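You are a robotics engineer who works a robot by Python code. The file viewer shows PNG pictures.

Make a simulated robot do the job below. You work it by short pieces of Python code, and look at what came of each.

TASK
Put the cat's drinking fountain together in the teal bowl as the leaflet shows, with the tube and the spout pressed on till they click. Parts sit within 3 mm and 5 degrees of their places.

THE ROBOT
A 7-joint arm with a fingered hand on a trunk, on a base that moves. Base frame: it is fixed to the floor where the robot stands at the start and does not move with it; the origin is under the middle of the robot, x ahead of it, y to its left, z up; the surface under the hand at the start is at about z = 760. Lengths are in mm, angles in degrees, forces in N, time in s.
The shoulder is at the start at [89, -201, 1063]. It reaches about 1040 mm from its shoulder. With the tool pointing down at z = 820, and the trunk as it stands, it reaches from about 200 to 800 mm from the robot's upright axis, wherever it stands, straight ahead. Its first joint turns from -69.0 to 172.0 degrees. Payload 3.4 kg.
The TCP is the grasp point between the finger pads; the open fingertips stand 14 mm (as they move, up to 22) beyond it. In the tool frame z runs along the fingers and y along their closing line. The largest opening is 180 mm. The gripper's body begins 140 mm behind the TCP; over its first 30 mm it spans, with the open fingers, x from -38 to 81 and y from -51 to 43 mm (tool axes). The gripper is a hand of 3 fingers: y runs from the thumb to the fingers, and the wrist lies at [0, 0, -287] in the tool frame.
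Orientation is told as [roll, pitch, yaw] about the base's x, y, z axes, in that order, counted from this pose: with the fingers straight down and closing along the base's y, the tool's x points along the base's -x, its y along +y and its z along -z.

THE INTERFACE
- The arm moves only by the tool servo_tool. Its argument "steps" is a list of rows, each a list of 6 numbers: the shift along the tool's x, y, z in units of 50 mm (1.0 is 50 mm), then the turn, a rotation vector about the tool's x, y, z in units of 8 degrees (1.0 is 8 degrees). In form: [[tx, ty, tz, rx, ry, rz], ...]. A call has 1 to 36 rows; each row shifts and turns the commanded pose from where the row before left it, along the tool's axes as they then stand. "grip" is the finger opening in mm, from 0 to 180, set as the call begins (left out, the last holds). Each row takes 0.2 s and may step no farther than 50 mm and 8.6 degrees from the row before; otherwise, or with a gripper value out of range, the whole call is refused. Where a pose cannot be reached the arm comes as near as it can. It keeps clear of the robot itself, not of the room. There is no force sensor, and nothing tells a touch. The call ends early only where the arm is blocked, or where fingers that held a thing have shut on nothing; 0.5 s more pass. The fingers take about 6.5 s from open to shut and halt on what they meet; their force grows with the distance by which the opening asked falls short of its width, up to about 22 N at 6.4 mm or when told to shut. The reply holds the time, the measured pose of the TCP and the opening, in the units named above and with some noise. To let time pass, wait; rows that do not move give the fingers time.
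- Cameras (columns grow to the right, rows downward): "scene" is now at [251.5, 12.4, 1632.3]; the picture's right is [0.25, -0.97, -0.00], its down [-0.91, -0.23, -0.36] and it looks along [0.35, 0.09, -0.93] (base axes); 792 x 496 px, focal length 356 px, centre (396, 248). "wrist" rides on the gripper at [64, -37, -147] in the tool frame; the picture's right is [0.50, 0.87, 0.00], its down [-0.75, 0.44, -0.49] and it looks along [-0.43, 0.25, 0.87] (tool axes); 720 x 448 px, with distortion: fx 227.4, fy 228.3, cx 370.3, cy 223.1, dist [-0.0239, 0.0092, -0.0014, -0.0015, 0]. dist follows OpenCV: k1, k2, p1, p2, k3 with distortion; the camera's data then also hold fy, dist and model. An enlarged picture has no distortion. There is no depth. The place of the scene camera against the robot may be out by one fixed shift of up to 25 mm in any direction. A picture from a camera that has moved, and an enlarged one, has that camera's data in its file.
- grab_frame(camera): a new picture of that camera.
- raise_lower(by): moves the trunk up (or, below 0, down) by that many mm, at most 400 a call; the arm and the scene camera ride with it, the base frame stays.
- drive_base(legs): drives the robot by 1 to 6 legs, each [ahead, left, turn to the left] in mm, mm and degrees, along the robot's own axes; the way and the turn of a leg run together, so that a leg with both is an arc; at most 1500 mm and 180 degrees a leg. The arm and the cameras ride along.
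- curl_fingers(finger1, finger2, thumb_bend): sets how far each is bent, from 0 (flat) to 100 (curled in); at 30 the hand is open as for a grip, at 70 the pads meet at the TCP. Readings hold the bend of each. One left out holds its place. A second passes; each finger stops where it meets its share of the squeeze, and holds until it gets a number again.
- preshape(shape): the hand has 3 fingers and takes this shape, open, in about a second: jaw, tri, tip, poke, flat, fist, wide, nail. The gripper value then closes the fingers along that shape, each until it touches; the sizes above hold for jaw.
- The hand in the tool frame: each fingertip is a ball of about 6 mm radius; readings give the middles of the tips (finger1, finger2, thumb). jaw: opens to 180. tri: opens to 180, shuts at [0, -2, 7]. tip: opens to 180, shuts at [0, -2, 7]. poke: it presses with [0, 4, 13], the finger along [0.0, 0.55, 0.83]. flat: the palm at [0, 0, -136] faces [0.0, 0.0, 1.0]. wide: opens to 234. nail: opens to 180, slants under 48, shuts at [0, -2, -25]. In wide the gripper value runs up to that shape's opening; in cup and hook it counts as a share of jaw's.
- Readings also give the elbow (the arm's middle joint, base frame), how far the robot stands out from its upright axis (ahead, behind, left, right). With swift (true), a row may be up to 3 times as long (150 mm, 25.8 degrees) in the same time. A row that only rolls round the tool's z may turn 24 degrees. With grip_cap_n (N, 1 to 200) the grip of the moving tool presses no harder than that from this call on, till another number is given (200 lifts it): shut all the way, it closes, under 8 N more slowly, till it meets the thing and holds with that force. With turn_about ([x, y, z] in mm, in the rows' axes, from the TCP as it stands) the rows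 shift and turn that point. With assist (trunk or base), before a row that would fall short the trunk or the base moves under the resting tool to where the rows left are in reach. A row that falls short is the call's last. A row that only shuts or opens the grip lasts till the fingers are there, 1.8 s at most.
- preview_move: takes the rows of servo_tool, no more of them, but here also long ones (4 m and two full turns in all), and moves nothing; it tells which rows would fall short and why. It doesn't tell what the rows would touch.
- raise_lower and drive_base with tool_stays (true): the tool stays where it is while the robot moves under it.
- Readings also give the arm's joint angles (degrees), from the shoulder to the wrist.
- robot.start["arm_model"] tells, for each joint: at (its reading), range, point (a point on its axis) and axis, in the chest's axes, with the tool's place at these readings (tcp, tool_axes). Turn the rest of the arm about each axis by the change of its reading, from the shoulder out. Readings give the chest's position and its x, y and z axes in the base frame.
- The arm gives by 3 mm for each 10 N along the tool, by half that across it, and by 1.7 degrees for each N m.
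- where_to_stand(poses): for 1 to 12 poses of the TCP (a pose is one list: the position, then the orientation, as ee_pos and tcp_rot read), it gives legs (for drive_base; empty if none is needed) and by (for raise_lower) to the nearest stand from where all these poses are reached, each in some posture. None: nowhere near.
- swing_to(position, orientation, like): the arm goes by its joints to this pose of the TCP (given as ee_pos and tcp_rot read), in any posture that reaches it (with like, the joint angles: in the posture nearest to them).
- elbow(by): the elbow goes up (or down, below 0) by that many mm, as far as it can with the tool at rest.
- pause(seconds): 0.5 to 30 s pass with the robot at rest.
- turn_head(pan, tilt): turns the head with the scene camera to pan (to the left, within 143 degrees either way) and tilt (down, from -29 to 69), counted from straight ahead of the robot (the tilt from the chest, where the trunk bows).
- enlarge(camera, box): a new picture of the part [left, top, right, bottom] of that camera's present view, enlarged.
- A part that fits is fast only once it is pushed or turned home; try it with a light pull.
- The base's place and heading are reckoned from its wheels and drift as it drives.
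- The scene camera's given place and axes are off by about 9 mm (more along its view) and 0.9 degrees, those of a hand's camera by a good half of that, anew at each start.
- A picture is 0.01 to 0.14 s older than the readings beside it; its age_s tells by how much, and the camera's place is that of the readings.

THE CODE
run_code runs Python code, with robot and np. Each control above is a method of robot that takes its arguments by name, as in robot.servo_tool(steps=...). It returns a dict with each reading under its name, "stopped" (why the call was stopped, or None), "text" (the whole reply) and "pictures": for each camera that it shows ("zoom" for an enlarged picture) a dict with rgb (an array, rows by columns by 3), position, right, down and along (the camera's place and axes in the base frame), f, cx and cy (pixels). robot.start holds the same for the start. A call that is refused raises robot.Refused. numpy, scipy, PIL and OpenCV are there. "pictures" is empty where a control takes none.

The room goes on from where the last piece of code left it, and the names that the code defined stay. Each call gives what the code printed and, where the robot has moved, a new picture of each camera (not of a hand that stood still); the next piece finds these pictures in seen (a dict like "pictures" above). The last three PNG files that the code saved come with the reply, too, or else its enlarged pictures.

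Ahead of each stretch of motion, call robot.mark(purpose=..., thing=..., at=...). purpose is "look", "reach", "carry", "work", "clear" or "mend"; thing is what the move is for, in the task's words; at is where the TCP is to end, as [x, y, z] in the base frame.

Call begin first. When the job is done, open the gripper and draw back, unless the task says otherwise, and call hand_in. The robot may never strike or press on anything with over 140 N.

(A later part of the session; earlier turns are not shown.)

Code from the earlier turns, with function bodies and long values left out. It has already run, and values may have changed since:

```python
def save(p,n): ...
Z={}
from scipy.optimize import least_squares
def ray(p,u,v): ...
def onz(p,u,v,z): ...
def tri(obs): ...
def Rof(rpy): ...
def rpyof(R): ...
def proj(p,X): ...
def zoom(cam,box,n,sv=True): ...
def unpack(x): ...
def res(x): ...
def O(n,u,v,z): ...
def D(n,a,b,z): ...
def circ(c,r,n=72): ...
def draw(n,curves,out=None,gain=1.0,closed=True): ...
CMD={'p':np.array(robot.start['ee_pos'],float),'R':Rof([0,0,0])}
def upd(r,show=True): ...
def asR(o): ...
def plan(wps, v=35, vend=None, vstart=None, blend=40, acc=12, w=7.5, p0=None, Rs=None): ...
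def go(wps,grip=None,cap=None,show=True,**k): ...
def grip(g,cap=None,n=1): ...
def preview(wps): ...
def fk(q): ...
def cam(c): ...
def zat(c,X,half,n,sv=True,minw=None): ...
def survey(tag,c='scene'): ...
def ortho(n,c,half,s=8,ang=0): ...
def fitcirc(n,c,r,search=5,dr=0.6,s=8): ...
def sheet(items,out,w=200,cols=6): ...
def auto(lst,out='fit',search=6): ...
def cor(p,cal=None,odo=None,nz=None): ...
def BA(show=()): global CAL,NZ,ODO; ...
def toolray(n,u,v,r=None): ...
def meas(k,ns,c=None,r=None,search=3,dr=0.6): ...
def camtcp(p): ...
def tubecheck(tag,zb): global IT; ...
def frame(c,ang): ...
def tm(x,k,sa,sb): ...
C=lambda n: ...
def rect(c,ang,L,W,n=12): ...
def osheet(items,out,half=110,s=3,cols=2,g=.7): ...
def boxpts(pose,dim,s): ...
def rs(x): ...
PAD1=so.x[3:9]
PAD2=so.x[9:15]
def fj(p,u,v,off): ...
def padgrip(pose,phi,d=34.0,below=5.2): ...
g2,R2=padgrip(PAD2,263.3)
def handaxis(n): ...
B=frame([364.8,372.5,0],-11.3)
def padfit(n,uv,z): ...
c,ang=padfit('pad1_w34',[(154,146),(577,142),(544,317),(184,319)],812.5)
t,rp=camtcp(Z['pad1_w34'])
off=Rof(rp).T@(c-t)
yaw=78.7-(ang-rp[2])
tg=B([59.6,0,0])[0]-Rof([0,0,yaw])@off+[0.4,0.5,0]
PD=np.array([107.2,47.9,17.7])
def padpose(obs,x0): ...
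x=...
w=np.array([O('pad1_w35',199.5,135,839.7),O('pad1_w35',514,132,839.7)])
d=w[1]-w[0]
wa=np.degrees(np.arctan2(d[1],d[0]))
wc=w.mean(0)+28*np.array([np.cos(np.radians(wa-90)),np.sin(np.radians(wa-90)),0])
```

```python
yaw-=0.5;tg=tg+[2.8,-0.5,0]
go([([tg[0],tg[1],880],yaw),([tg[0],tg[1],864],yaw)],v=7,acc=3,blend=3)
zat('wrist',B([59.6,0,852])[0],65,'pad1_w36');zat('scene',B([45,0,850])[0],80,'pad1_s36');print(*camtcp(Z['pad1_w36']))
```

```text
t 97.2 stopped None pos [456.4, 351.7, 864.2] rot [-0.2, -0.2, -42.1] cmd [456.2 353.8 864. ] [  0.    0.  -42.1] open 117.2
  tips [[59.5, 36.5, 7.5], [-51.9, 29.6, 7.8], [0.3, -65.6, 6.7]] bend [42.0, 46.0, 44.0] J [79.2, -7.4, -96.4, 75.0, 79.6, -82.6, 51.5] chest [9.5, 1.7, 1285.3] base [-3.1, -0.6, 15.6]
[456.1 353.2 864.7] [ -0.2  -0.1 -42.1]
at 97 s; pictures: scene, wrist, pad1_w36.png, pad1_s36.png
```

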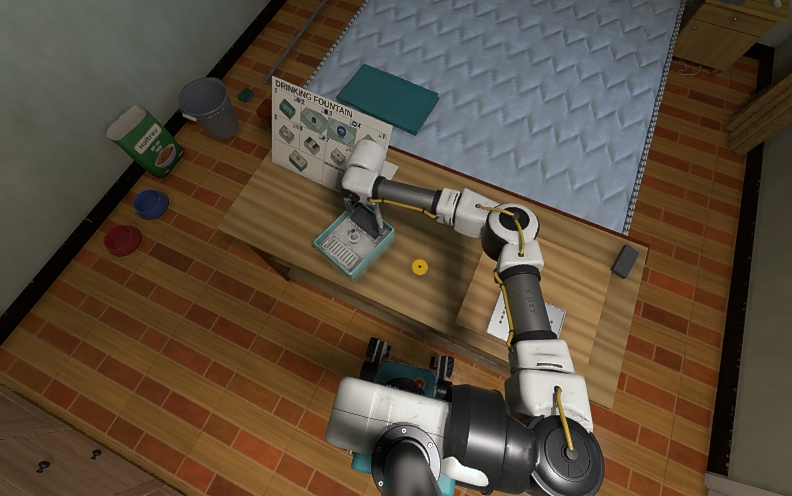

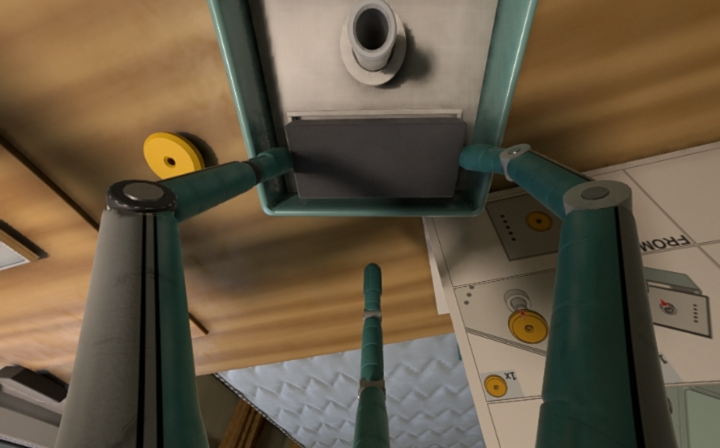

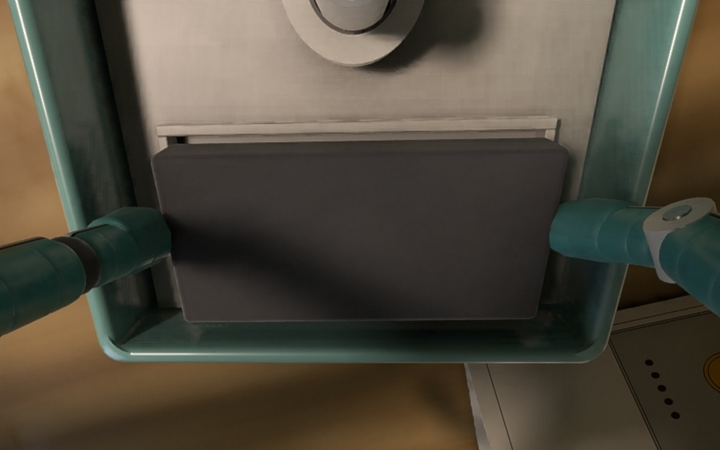

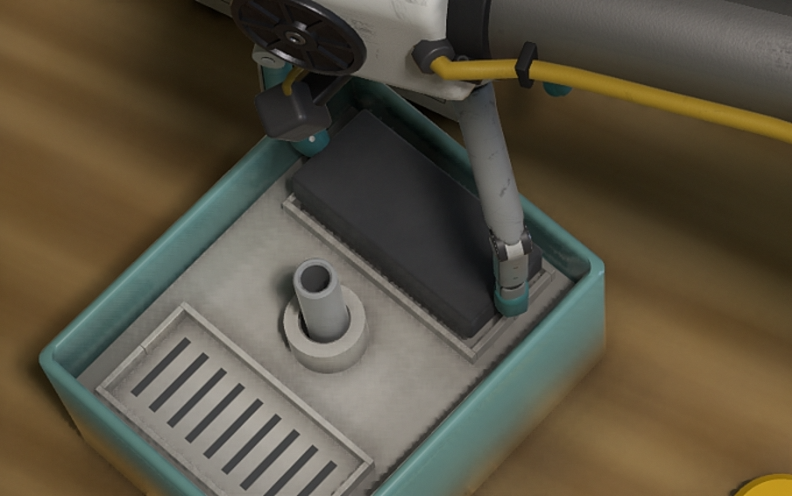

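```python
x=padpose({'pad1_w36':[((-1,1,1),151,156),((1,1,1),570,149),((1,-1,1),535,318),((-1,-1,1),185,322),((-1,1,-1),170,144),((1,1,-1),552,138)]},[425,360,853,3,-1.8,78.7])
def wellc(n,a,b,sgn=-1):
    w=np.array([O(n,*a,839.7),O(n,*b,839.7)]);d=w[1]-w[0];wa=np.degrees(np.arctan2(d[1],d[0]));wc=w.mean(0)+28*np.array([np.cos(np.radians(wa-90)),np.sin(np.radians(wa-90)),0]);print('well',wc,wa,np.linalg.norm(d));return wc,wa
wc,wa=wellc('pad1_w36',(156.5,125),(557,118));print('bottom centre',boxpts(x,PD,[0,0,-1]))
osheet([('pad1_w36',wc,wa,[(55.2,25.1)]),('pad1_s36',wc+[-2,0,0],wa,[(55.2,25.1)])],'o',half=70,s=5,g=.55)
```

```text
pose [425.3 360.6 852.5   4.7  -0.5  78.6   0.    0.    0. ] 2.4199119125181596
well [424.1 360.1 839.7] 78.62108355348776 115.62253330377743
bottom centre [[424.6 360.9 843.6]]
at 97 s; pictures: o.png
```

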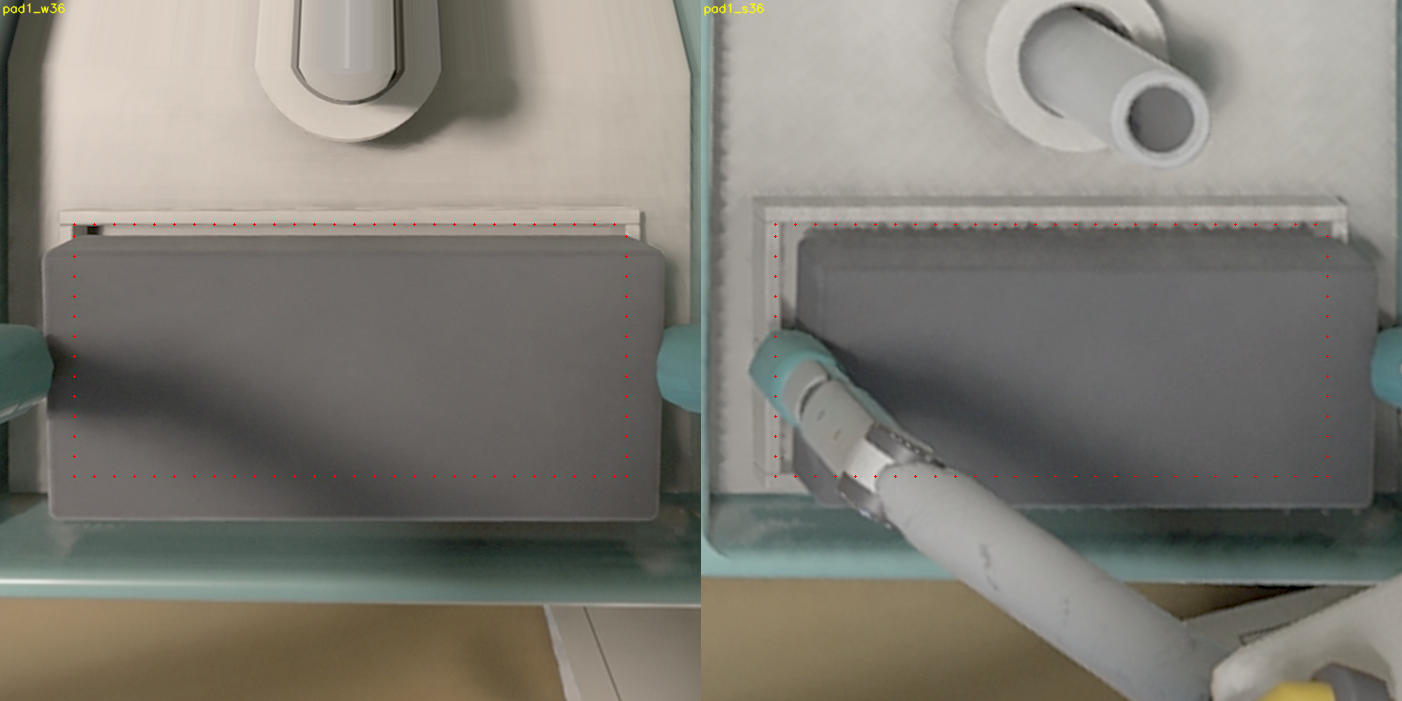

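```python
tg=tg+[-0.7,-0.6,0]
go([([tg[0],tg[1],862.5],yaw),([tg[0],tg[1],852],yaw)],v=3,acc=3,blend=.7)
zat('wrist',B([59.6,0,845])[0],65,'pad1_w37',False);zat('scene',B([45,0,845])[0],80,'pad1_s37',False);print(*camtcp(Z['pad1_w37']))
osheet([('pad1_w37',wc,wa,[(55.2,25.1)]),('pad1_s37',wc+[-2,0,0],wa,[(55.2,25.1)])],'o',half=70,s=5,g=.55)
```

```text
t 98.8 stopped None pos [453.7, 352.5, 853.6] rot [-0.2, -0.2, -42.1] cmd [455.5 353.2 852. ] [  0.    0.  -42.1] open 116.8
  tips [[59.5, 36.5, 7.5], [-51.2, 28.6, 7.5], [0.3, -65.6, 6.7]] bend [42.0, 47.0, 44.0] J [78.2, -7.7, -96.9, 74.4, 78.9, -81.9, 51.4] chest [9.3, 1.5, 1285.4] base [-3.1, -0.6, 15.6]
[454.3 353.1 852.9] [ -0.1  -0.2 -42.1]
at 99 s; pictures: scene, wrist, o.png
```

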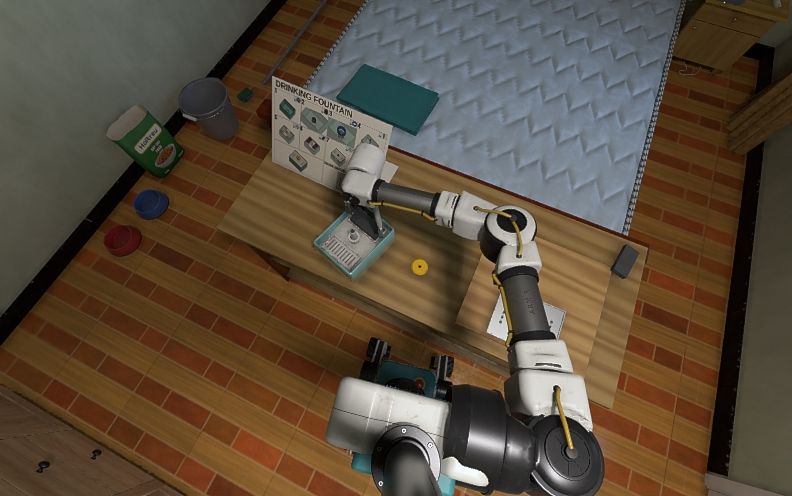

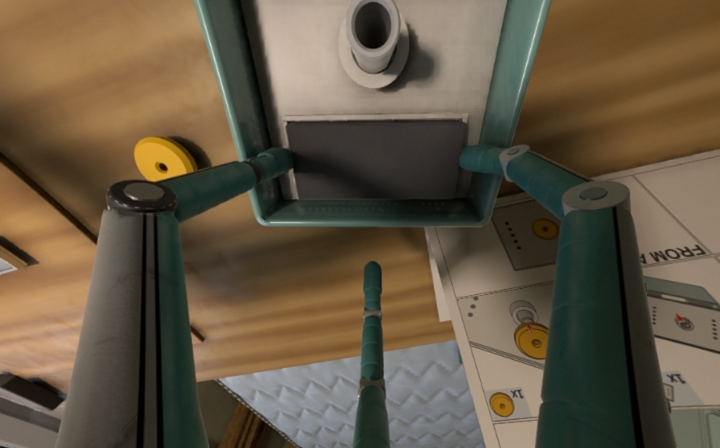

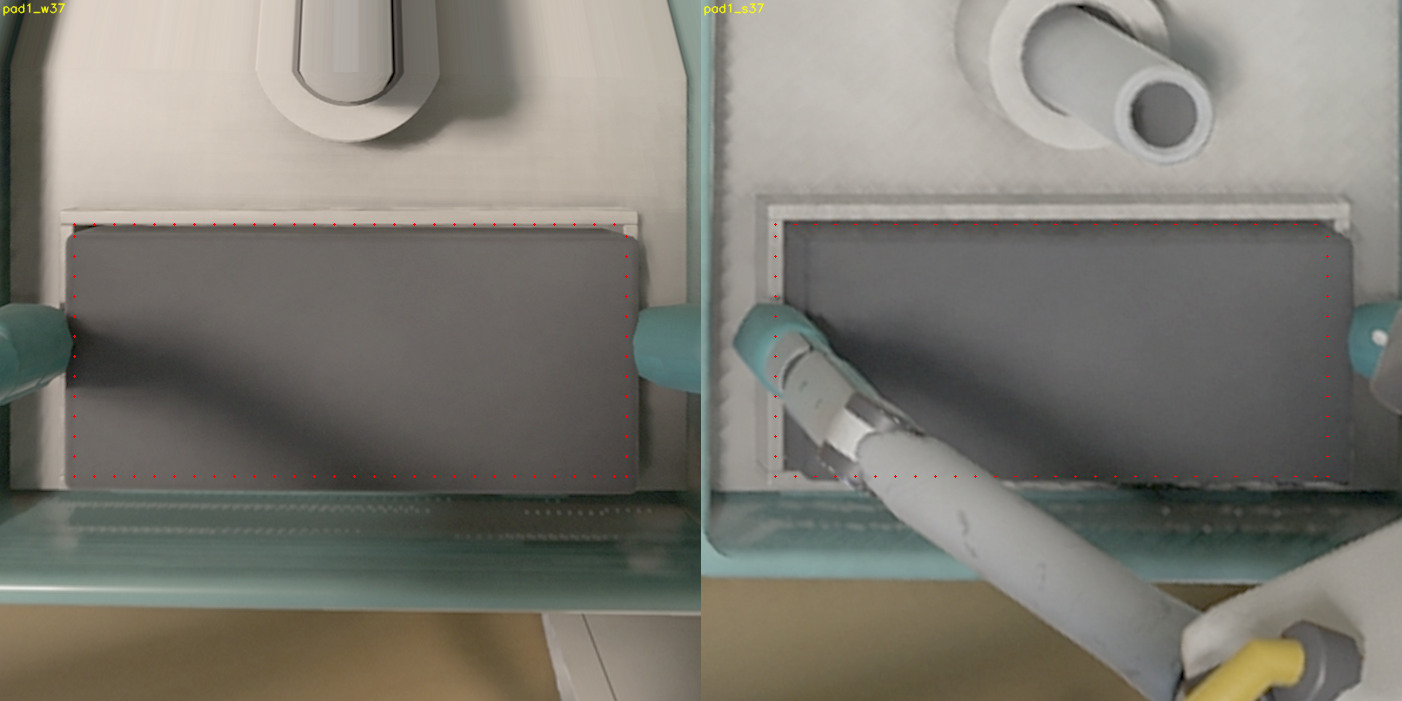

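```python
robot.mark(purpose='clear',thing='filter pad',at=[float(tg[0]),float(tg[1]),900])
grip(131)
zat('wrist',B([59.6,0,845])[0],65,'pad1_w38')
```

```text
t 99.9 stopped None pos [454.4, 352.5, 852.3] rot [-0.2, -0.2, -42.1] cmd [455.5 353.2 852. ] [  0.    0.  -42.1] open 132.3
  tips [[65.0, 36.8, 6.6], [-61.6, 35.2, 8.6], [-0.2, -71.9, 7.3]] bend [40.0, 41.0, 41.0] J [78.2, -7.6, -97.0, 74.4, 78.8, -81.9, 51.5] chest [9.4, 1.6, 1285.3] base [-3.2, -0.6, 15.6]
at 100 s; pictures: scene, wrist, pad1_w38.png
```

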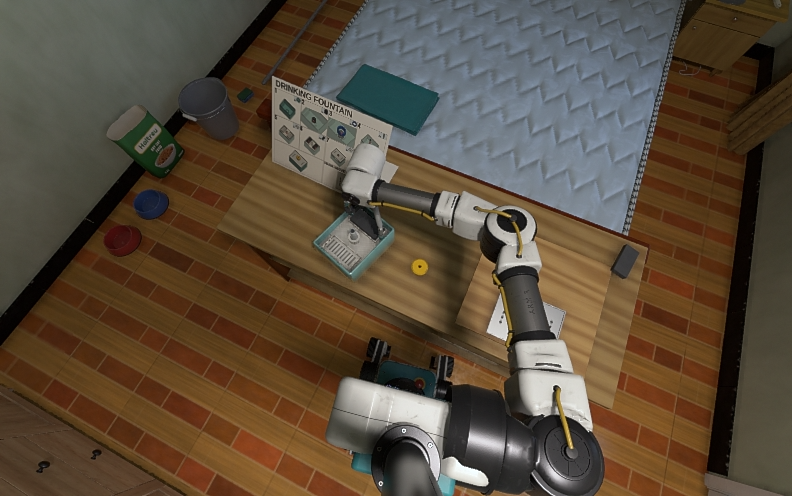

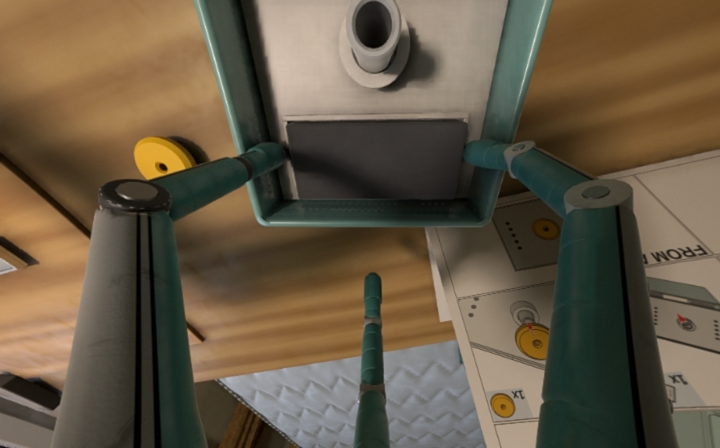

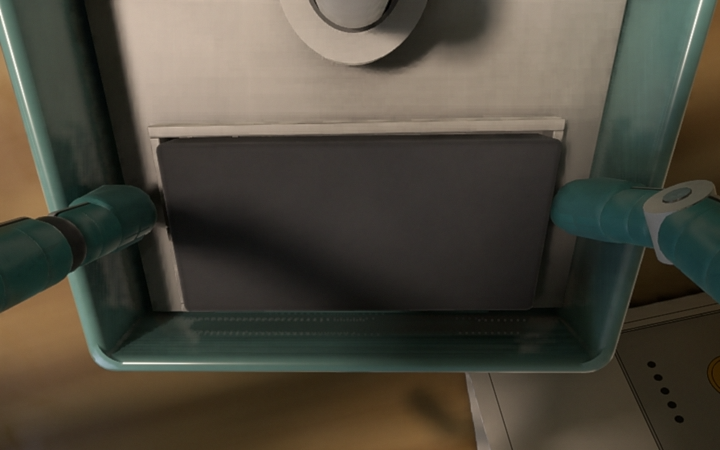

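```python
pre=g2-40*R2[:,2]
wps=[([tg[0],tg[1],920],yaw),(g2-110*R2[:,2],R2),(pre,R2)]
preview(wps+[(g2,R2),(g2+[0,0,60],53),([400,100,930],110),(B([-90.5,0,930])[0],138.5),(B([-90.5,0,850])[0],138.5)])
robot.mark(purpose='reach',thing='filter pad',at=[float(x) for x in g2])
go(wps,v=44,acc=9,blend=30)
zat('wrist',PAD2[:3]+[0,0,8],65,'pad2_w39');zat('scene',PAD2[:3]+[0,0,20],90,'pad2_s39');zat('scene',[365,373,840],115,'tray_s39');Z['full_w39']=cam('wrist');print(*camtcp(Z['full_w39']))
```

```text
every row is in reach
fingertips at the last pose, as now bent (base frame): [[298.0, 320.0, 843.0], [204.0, 404.0, 842.0], [322.0, 444.0, 843.0]]
t 105.7 stopped None pos [742.1, -380.9, 832.6] rot [4.9, -6.4, 52.8] cmd [ 745.8 -380.6  830.1] [ 4.8 -6.3 53. ] open 130.5
  tips [[63.1, 34.9, 7.2], [-62.4, 36.1, 7.6], [-0.2, -71.9, 7.3]] bend [41.0, 41.0, 41.0] J [76.6, 56.1, -91.2, 56.3, 98.4, -72.5, -129.5] chest [10.6, -4.6, 1285.0] base [-3.1, -0.6, 15.6]
[ 743.4 -382.1  830.8] [ 4.8 -6.3 52.9]
at 106 s; pictures: scene, wrist, pad2_w39.png, pad2_s39.png, tray_s39.png
```

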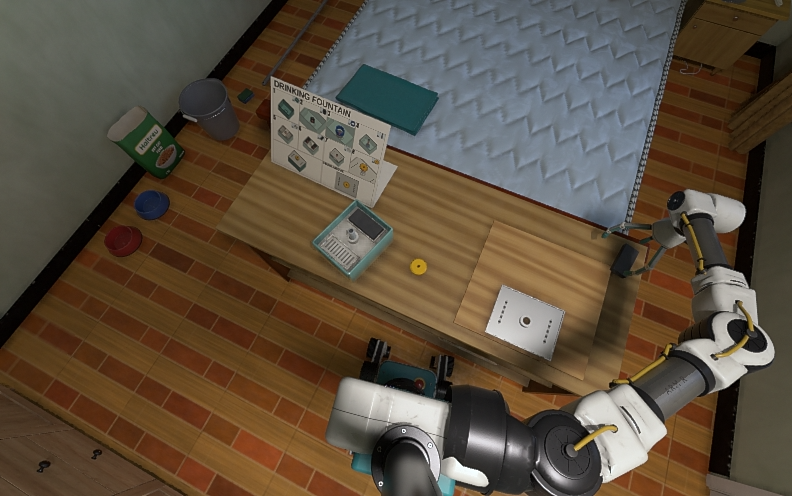

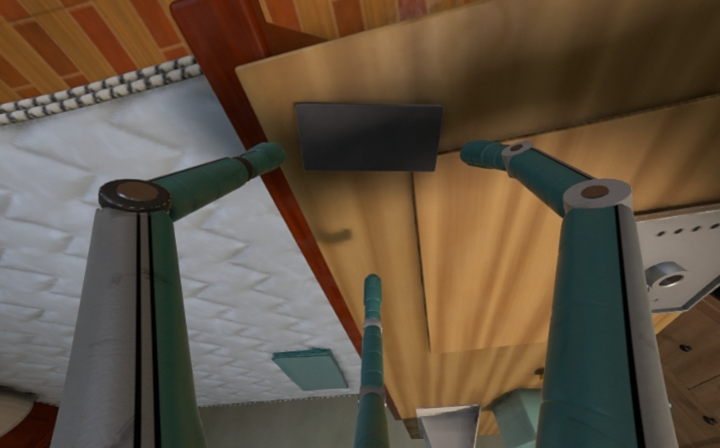

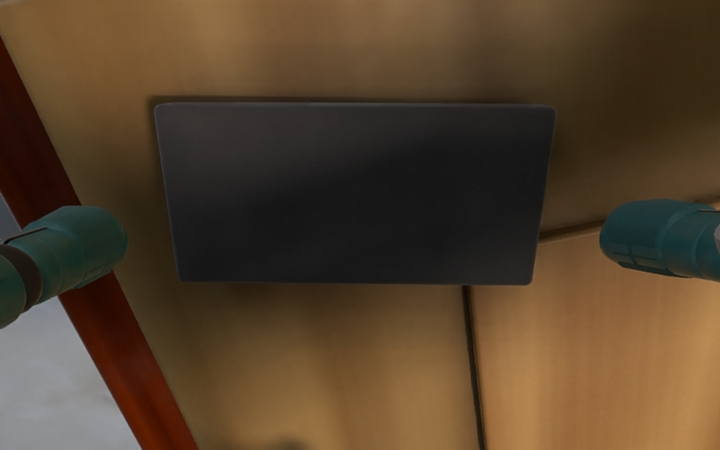

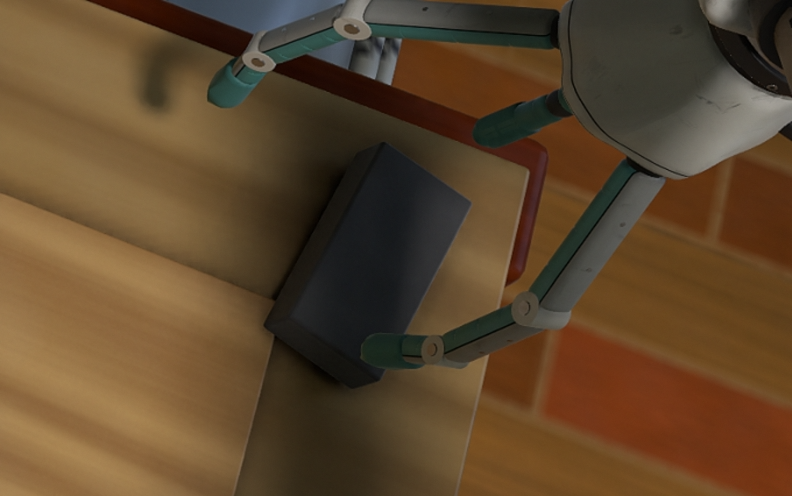

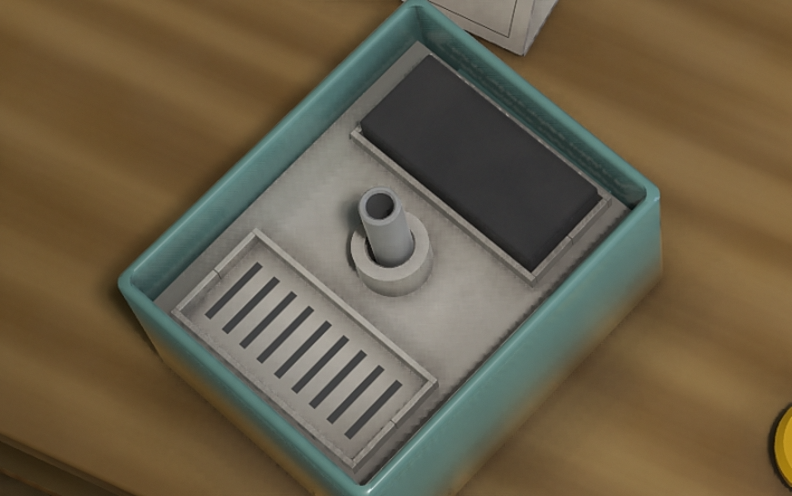

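```python
x=padpose({'pad2_w39':[((1,-1,1),153,103),((-1,-1,1),557,108),((-1,1,1),532,286),((1,1,1),178,282)],'pad2_s39':[((1,1,1),384,141),((1,-1,1),473,203),((-1,1,-1),263,326),((-1,-1,-1),352,389)]},PAD2)
t,R=handaxis('pad2_w39');xx=x.copy();xx[3:5]=(x[3:5]+PAD2[3:5])/2;g,Rn=padgrip(xx,270+x[5],d=34.3,below=5);print(g,rpyof(Rn),g-t)
g2n=CMD['p']+g-t;print(g2n,g2)
```

```text
pose [ 742.2 -413.8  775.4    7.9    1.8   -7.3    0.     5.3   -2. ] 3.5293507616808633
[ 746.7 -381.7  790.9] [ 5.2 -6.1 52.4] [  2.4   0.6 -39.9]
[ 748.2 -380.   790.2] [ 745.8 -375.1  790.5]
at 106 s; pictures: none, as the robot has not moved
```

```python
robot.mark(purpose='reach',thing='filter pad',at=[float(v) for v in g])
go([(g2n-18*Rn[:,2],Rn),(g2n,Rn)],grip=137,v=12,acc=5,blend=8)
zat('wrist',x[:3]+[0,0,8],65,'pad2_w40');zat('scene',x[:3]+[0,0,10],70,'pad2_s40');print(*camtcp(Z['pad2_w40']))
```

```text
t 108.0 stopped None pos [746.0, -380.8, 790.6] rot [5.0, -6.4, 52.3] cmd [ 748.2 -380.   790.2] [ 5.2 -6.1 52.4] open 136.0
  tips [[64.0, 36.7, 6.4], [-65.0, 38.0, 6.9], [-0.4, -75.2, 6.8]] bend [40.0, 40.0, 40.0] J [73.4, 51.9, -92.2, 48.9, 100.6, -69.0, -133.0] chest [11.0, -5.6, 1286.6] base [-3.1, -0.6, 15.6]
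[ 746.5 -380.8  790.8] [ 5.  -6.4 52.4]
at 108 s; pictures: scene, wrist, pad2_w40.png, pad2_s40.png
```

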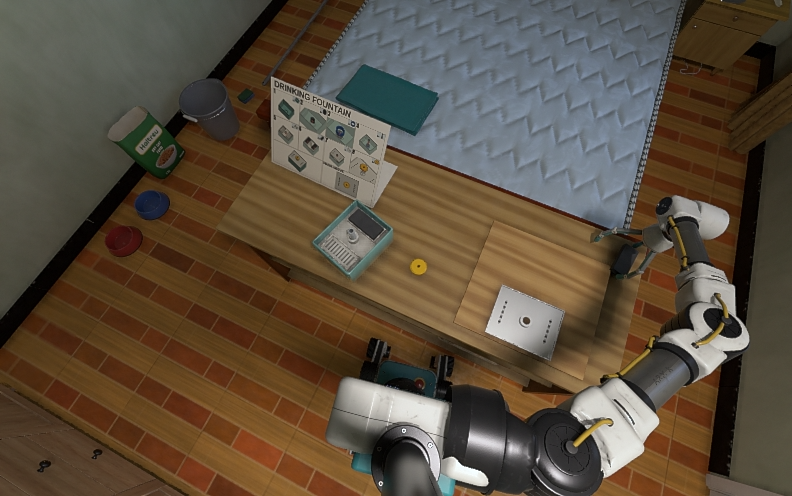

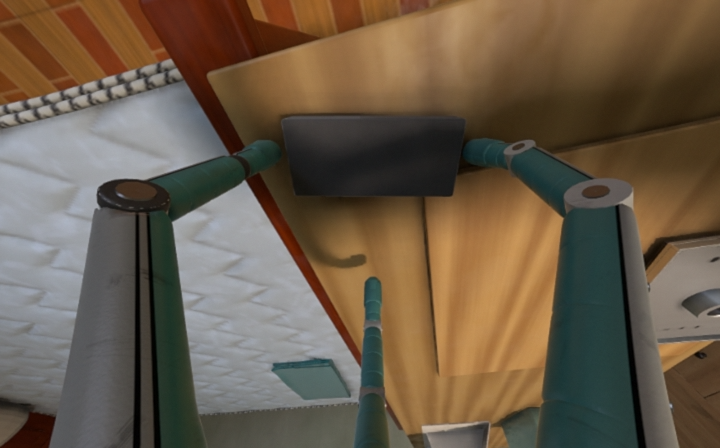

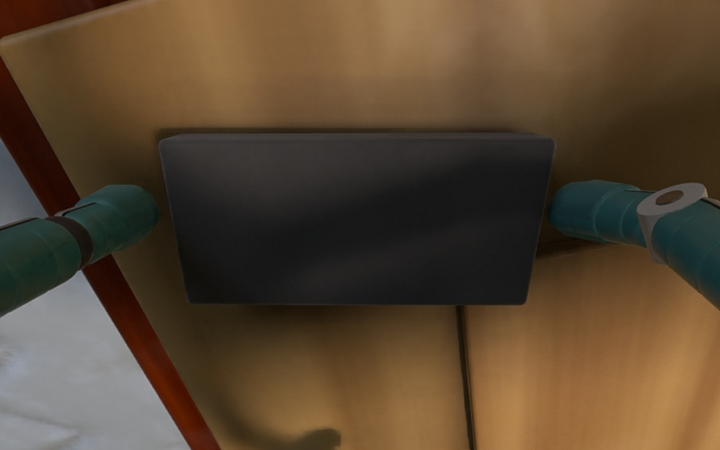

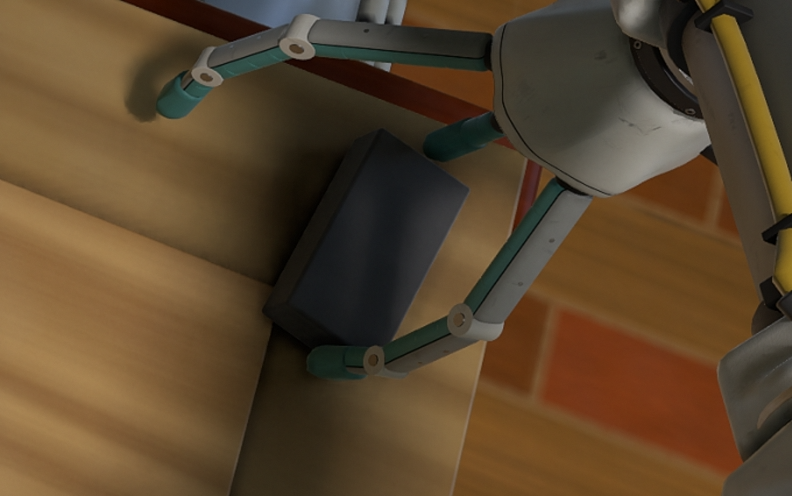

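```python
grip(116,cap=7)
zat('wrist',x[:3]+[0,0,8],65,'pad2_w41')
robot.mark(purpose='carry',thing='filter pad',at=[float(v) for v in B([-90.5,0,853])[0]])
go([(g2n+[-2,0,30],52.4)],v=9,acc=4,w=3)
zat('wrist',x[:3]+[0,0,40],65,'pad2_w42');print(*camtcp(Z['pad2_w42']))
```

```text
t 109.4 stopped None pos [745.1, -379.1, 789.9] rot [5.1, -6.4, 52.5] cmd [ 748.2 -380.   790.2] [ 5.2 -6.1 52.4] open 112.0
  tips [[56.4, 36.2, 7.2], [-45.4, 26.4, 8.2], [0.1, -66.6, 7.0]] bend [43.0, 50.0, 44.0] J [73.4, 51.9, -92.2, 48.8, 100.6, -69.1, -133.1] chest [11.2, -5.6, 1286.5] base [-3.2, -0.6, 15.6]
t 112.0 stopped None pos [745.3, -380.7, 822.0] rot [0.1, -0.3, 52.4] cmd [ 746.2 -380.   820.2] [ 0.   0.  52.4] open 115.2
  tips [[57.1, 34.8, 6.8], [-47.2, 27.0, 8.0], [0.4, -66.4, 7.7]] bend [43.0, 49.0, 43.0] J [77.7, 55.1, -95.9, 60.7, 91.4, -71.2, -120.9] chest [11.2, -5.5, 1286.5] base [-3.2, -0.6, 15.6]
[ 745.8 -379.5  821.5] [ 0.1 -0.3 52.4]
at 112 s; pictures: scene, wrist, pad2_w41.png, pad2_w42.png
```

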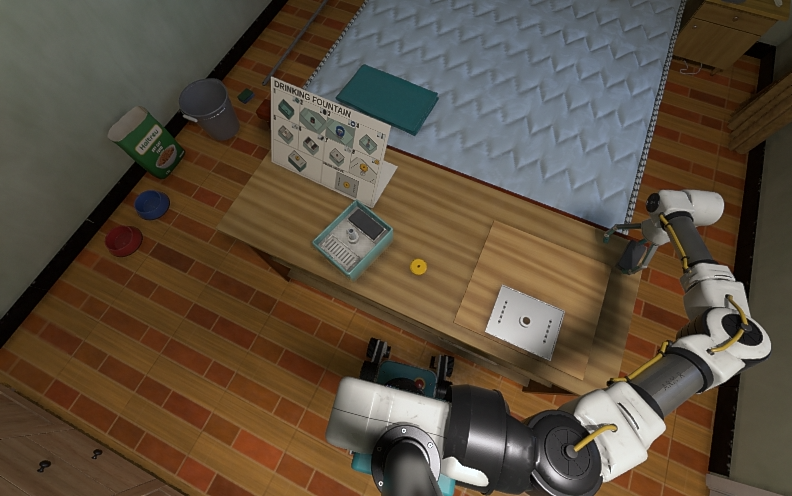

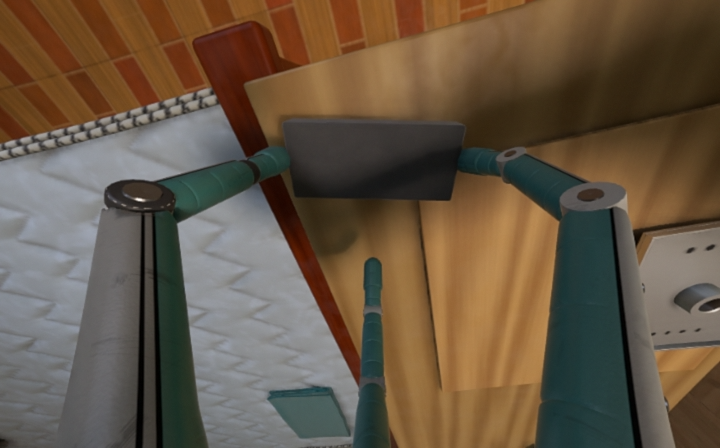

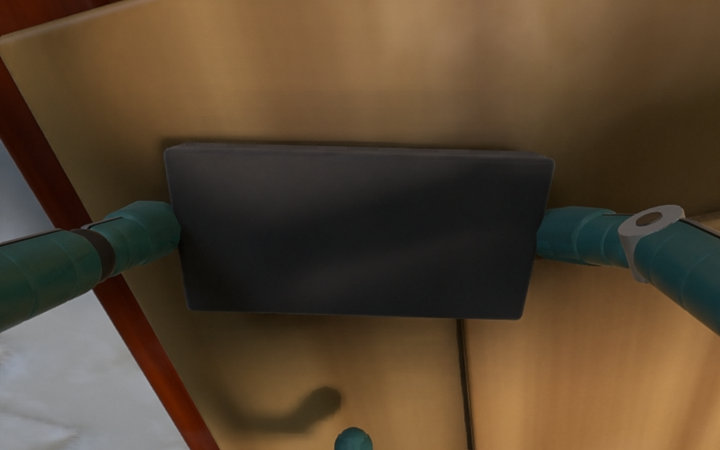

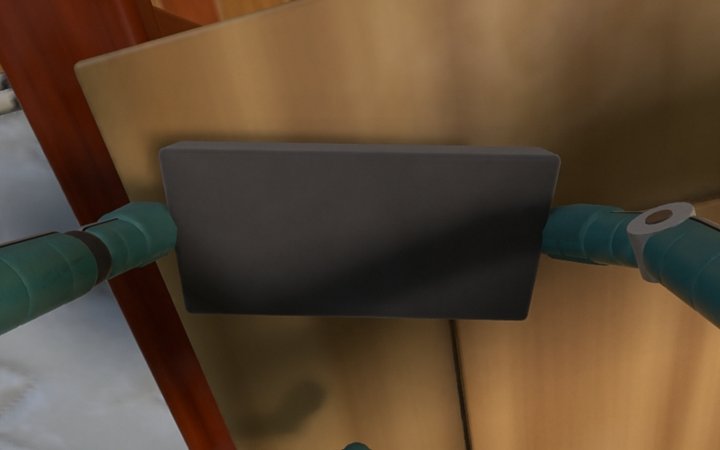

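```python
x=padpose({'pad2_w42':[((-1,1,1),158,150),((1,1,1),562,156),((1,-1,1),526,320),((-1,-1,1),186,313),((-1,1,-1),177,141),((1,1,-1),542,147)]},[742,-412,810,0,0,172])
t,rp=camtcp(Z['pad2_w42']);off=Rof([0,0,rp[2]]).T@(boxpts(x,PD,[0,0,-1])[0]-t);print(off,x[5]-rp[2])
yaw=258.7-(x[5]-rp[2]);tg=B([-59.0,0,0])[0]-Rof([0,0,yaw])@off+[0.6,0.3,0];tg[2]=885;print(tg,yaw)
wps=[([720,-340,880],55),([330,200,930],125),([tg[0],tg[1],925],yaw),(tg,yaw)];preview(wps+[(tg-[0,0,35],yaw)])
go(wps,v=35,acc=6,blend=35)
zat('wrist',B([-59.6,0,870])[0],70,'pad2_w43');zat('scene',B([-55,0,860])[0],80,'pad2_s43');print(*camtcp(Z['pad2_w43']))
```

```text
pose [ 742.6 -410.6  810.8    2.1   -0.4  171.4    0.     0.     0. ] 1.0435947229454996
[ 26.9 -16.5  19.5] 118.99580724539692
[276.3 389.2 885. ] 139.70419275460307
every row is in reach
fingertips at the last pose, as now bent (base frame): [[295.0, 326.0, 844.0], [221.0, 399.0, 843.0], [318.0, 440.0, 844.0]]
t 120.6 stopped None pos [273.4, 391.2, 885.8] rot [0.0, 0.2, 139.3] cmd [276.3 389.2 885. ] [  0.    0.  139.7] open 115.8
  tips [[57.8, 35.4, 7.3], [-47.2, 27.0, 8.0], [0.4, -66.4, 7.7]] bend [43.0, 49.0, 43.0] J [81.8, -16.5, -100.0, 89.9, 81.0, -82.9, -106.0] chest [7.8, 2.1, 1286.1] base [-3.2, -0.6, 15.6]
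[275.1 390.3 886.6] [ -0.1   0.1 139.4]
at 121 s; pictures: scene, wrist, pad2_w43.png, pad2_s43.png
```

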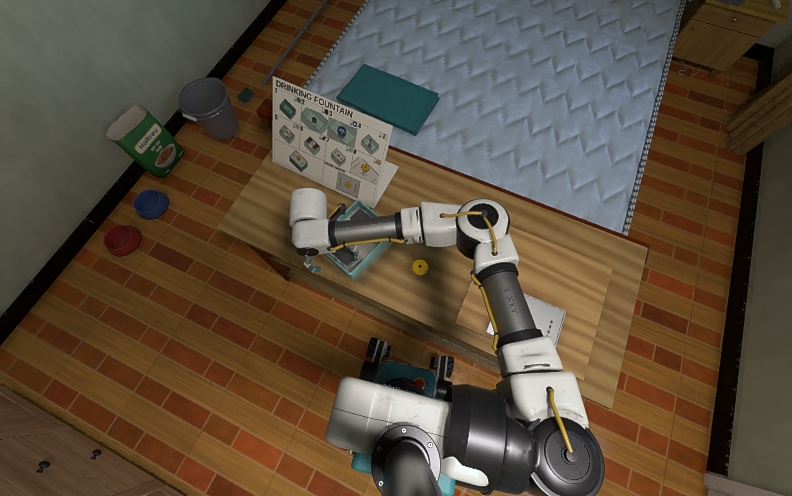

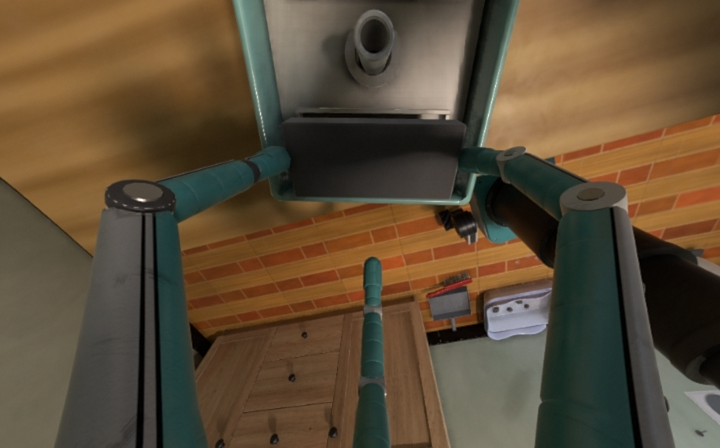

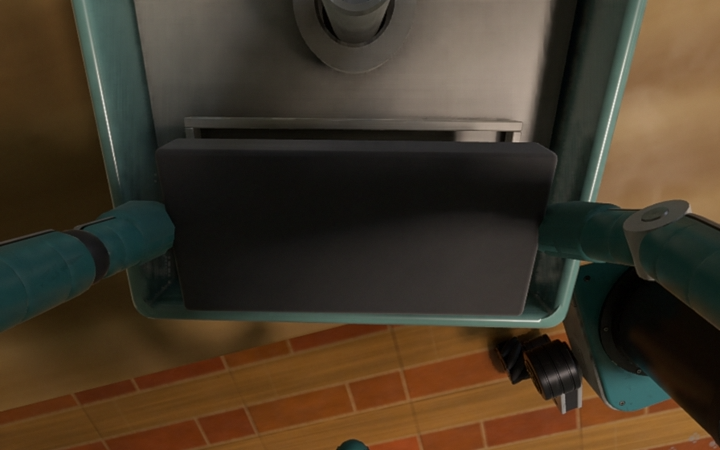

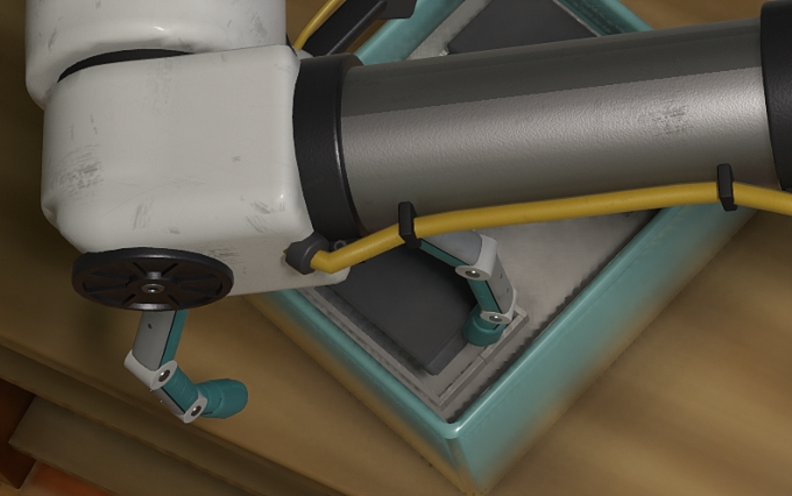

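```python
x=padpose({'pad2_w43':[((-1,1,1),154,150),((1,1,1),559,155),((1,-1,1),522,315),((-1,-1,1),184,309),((-1,1,-1),173,139),((1,1,-1),538,143)]},[305,384,875,0,0,258.7])
wc,wa=wellc('pad2_w43',(183.5,120),(522,123.5));bc=boxpts(x,PD,[0,0,-1])[0];d=wc-bc;print(bc,d)
assert np.abs(d[:2]).max()<5 and abs((wa-x[5]+180)%360-180)<2
yaw+=(wa-x[5]+180)%360-180;tg=tg+[d[0],d[1],0]
go([([tg[0],tg[1],880],yaw),([tg[0],tg[1],863.5],yaw)],v=7,acc=3,blend=3)
zat('wrist',B([-59.6,0,852])[0],65,'pad2_w44');print(*camtcp(Z['pad2_w44']))
```

```text
pose [306.5 385.3 875.8   4.8  -0.3 258.6   0.    0.    0. ] 1.7453858157903142
well [306.8 386.1 839.7] -101.30732274193652 116.00976039607642
[307.3 385.1 866.9] [ -0.5   1.  -27.2]
t 122.2 stopped None pos [273.0, 390.1, 865.9] rot [0.0, 0.2, 139.3] cmd [275.8 390.2 863.5] [  0.    0.  139.8] open 117.8
  tips [[57.8, 35.4, 7.3], [-50.0, 28.6, 8.6], [0.4, -66.4, 7.7]] bend [43.0, 47.0, 43.0] J [80.1, -16.6, -101.8, 89.1, 79.4, -81.6, -106.1] chest [7.8, 2.1, 1286.1] base [-3.1, -0.6, 15.6]
[273.7 390.9 864.7] [ -0.1   0.2 139.4]
at 122 s; pictures: scene, wrist, pad2_w44.png
```

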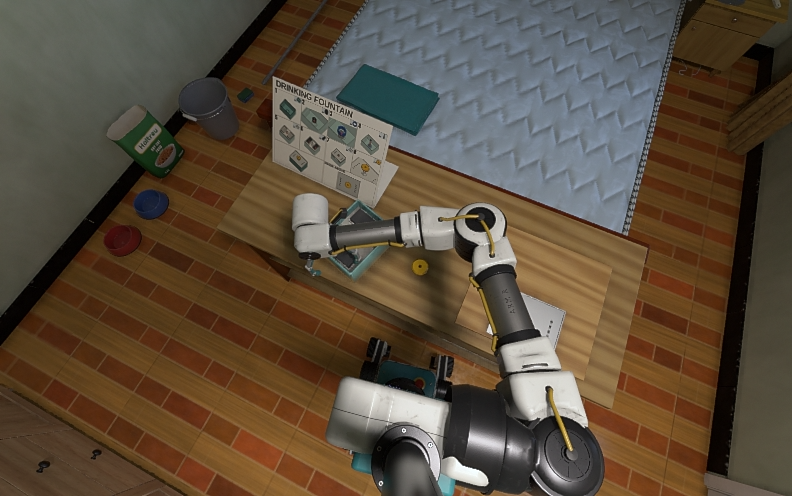

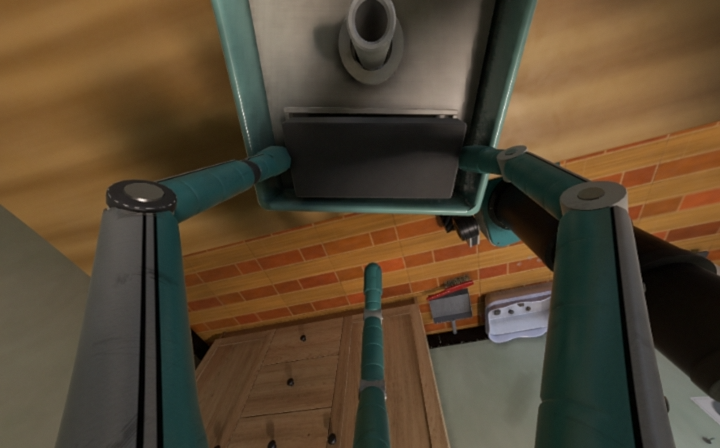

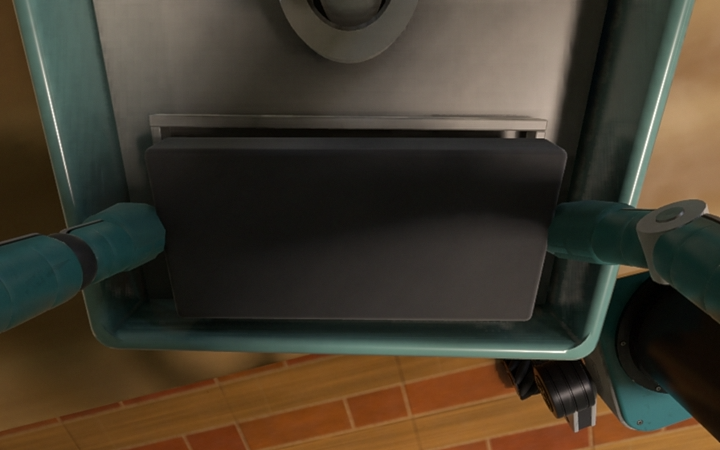

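```python
x=padpose({'pad2_w44':[((-1,1,1),143,150),((1,1,1),569,152),((1,-1,1),531,322),((-1,-1,1),176,317),((-1,1,-1),163,137),((1,1,-1),547,139)]},[305,384,855,4,0,258.7])
wc,wa=wellc('pad2_w44',(149,118),(547,121));bc=boxpts(x,PD,[0,0,-1])[0];d=wc-bc;print(bc,d)
assert np.abs(d[:2]).max()<2.5
yaw+=(wa-x[5]+180)%360-180;tg=tg+[d[0],d[1],0]
go([([tg[0],tg[1],862],yaw),([tg[0],tg[1],851],yaw)],v=3,acc=3,blend=.7)
zat('wrist',B([-59.6,0,845])[0],65,'pad2_w45',False);zat('scene',B([-55,0,845])[0],80,'pad2_s45',False);print(*camtcp(Z['pad2_w45']))
osheet([('pad2_w45',wc,wa,[(55.2,25.1)]),('pad2_s45',wc+[-2,0,0],wa,[(55.2,25.1)])],'o',half=70,s=5,g=.55)
```

```text
pose [305.5 385.6 854.3   5.1  -0.6 259.    0.    0.    0. ] 1.204172190402744
well [306.8 387.4 839.7] -101.17340415444889 114.95084528222625
[306.3 385.4 845.4] [ 0.5  2.  -5.7]
t 123.8 stopped None pos [274.7, 392.4, 853.0] rot [0.0, 0.1, 139.3] cmd [276.3 392.2 851. ] [  0.    0.  139.6] open 116.8
  tips [[57.8, 35.4, 7.3], [-48.0, 27.8, 8.3], [0.4, -66.4, 7.7]] bend [43.0, 48.0, 43.0] J [79.1, -17.0, -102.8, 87.8, 78.6, -80.6, -106.6] chest [7.8, 2.0, 1286.1] base [-3.1, -0.6, 15.6]
[274.5 391.2 854.4] [ -0.1   0.1 139.3]
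at 124 s; pictures: scene, wrist, o.png
```

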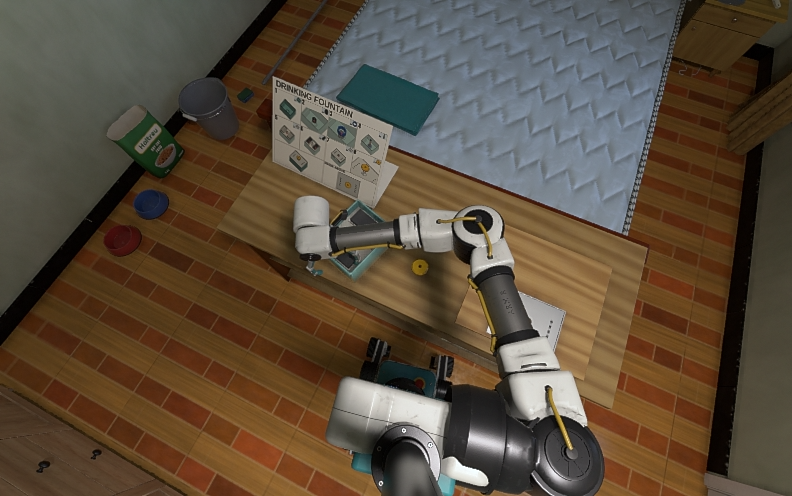

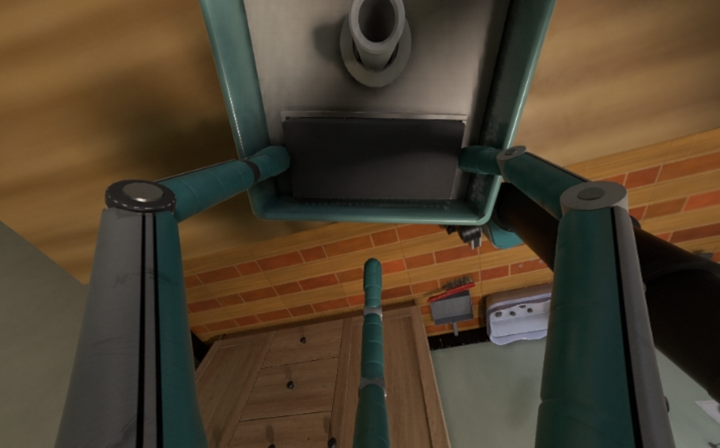

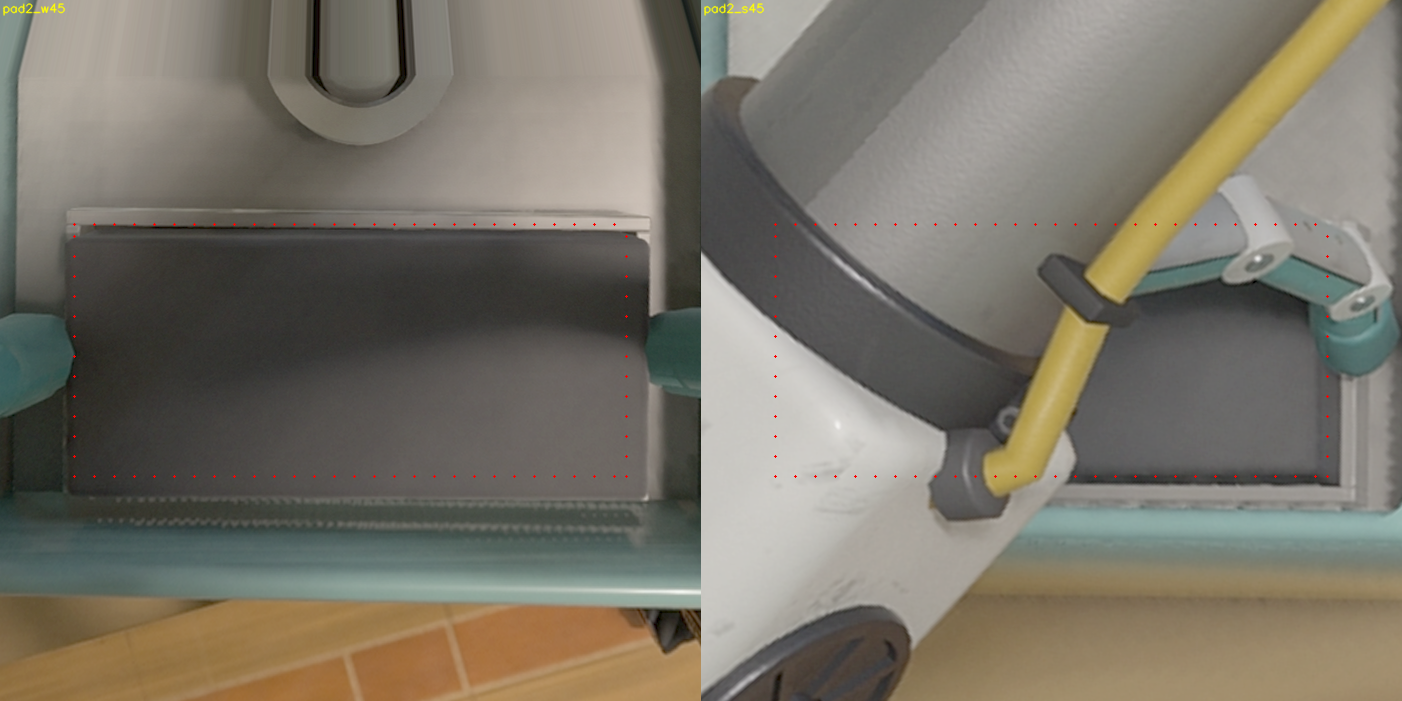

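```python
robot.mark(purpose='clear',thing='filter pad',at=[float(tg[0]),float(tg[1]),890])
grip(131)
go([([tg[0],tg[1],893],yaw)],v=20,acc=7)
zat('wrist',B([-59.6,0,845])[0],70,'pad2_w46')
wps=[([440,0,900],70),([405,-203.5,865],40),([405,-203.5,835],40)]
preview(wps+[([405,-203.5,794],40),([405,-203.5,850],40),([420,100,935],85),([365,372,935],113.4),([365,372,875],113.4)])
```

```text
t 125.1 stopped None pos [274.7, 392.5, 853.0] rot [0.0, 0.2, 139.3] cmd [276.3 392.2 851. ] [  0.    0.  139.6] open 131.3
  tips [[62.8, 36.0, 6.8], [-62.1, 34.5, 7.6], [0.1, -71.4, 7.3]] bend [41.0, 41.0, 41.0] J [79.1, -17.0, -102.8, 87.8, 78.6, -80.7, -106.7] chest [7.7, 2.1, 1286.1] base [-3.2, -0.6, 15.6]
t 126.6 stopped None pos [275.4, 392.3, 894.8] rot [0.0, 0.1, 139.3] cmd [276.3 392.2 893. ] [  0.    0.  139.6] open 131.2
  tips [[62.8, 36.0, 6.8], [-62.1, 34.5, 7.6], [0.1, -71.4, 7.3]] bend [41.0, 41.0, 41.0] J [82.1, -16.4, -98.9, 90.2, 81.1, -83.9, -106.0] chest [7.8, 2.0, 1286.1] base [-3.1, -0.6, 15.6]
every row is in reach
fingertips at the last pose, as now bent (base frame): [[355.0, 300.0, 870.0], [307.0, 415.0, 869.0], [430.0, 400.0, 870.0]]
at 127 s; pictures: scene, wrist, pad2_w46.png
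```

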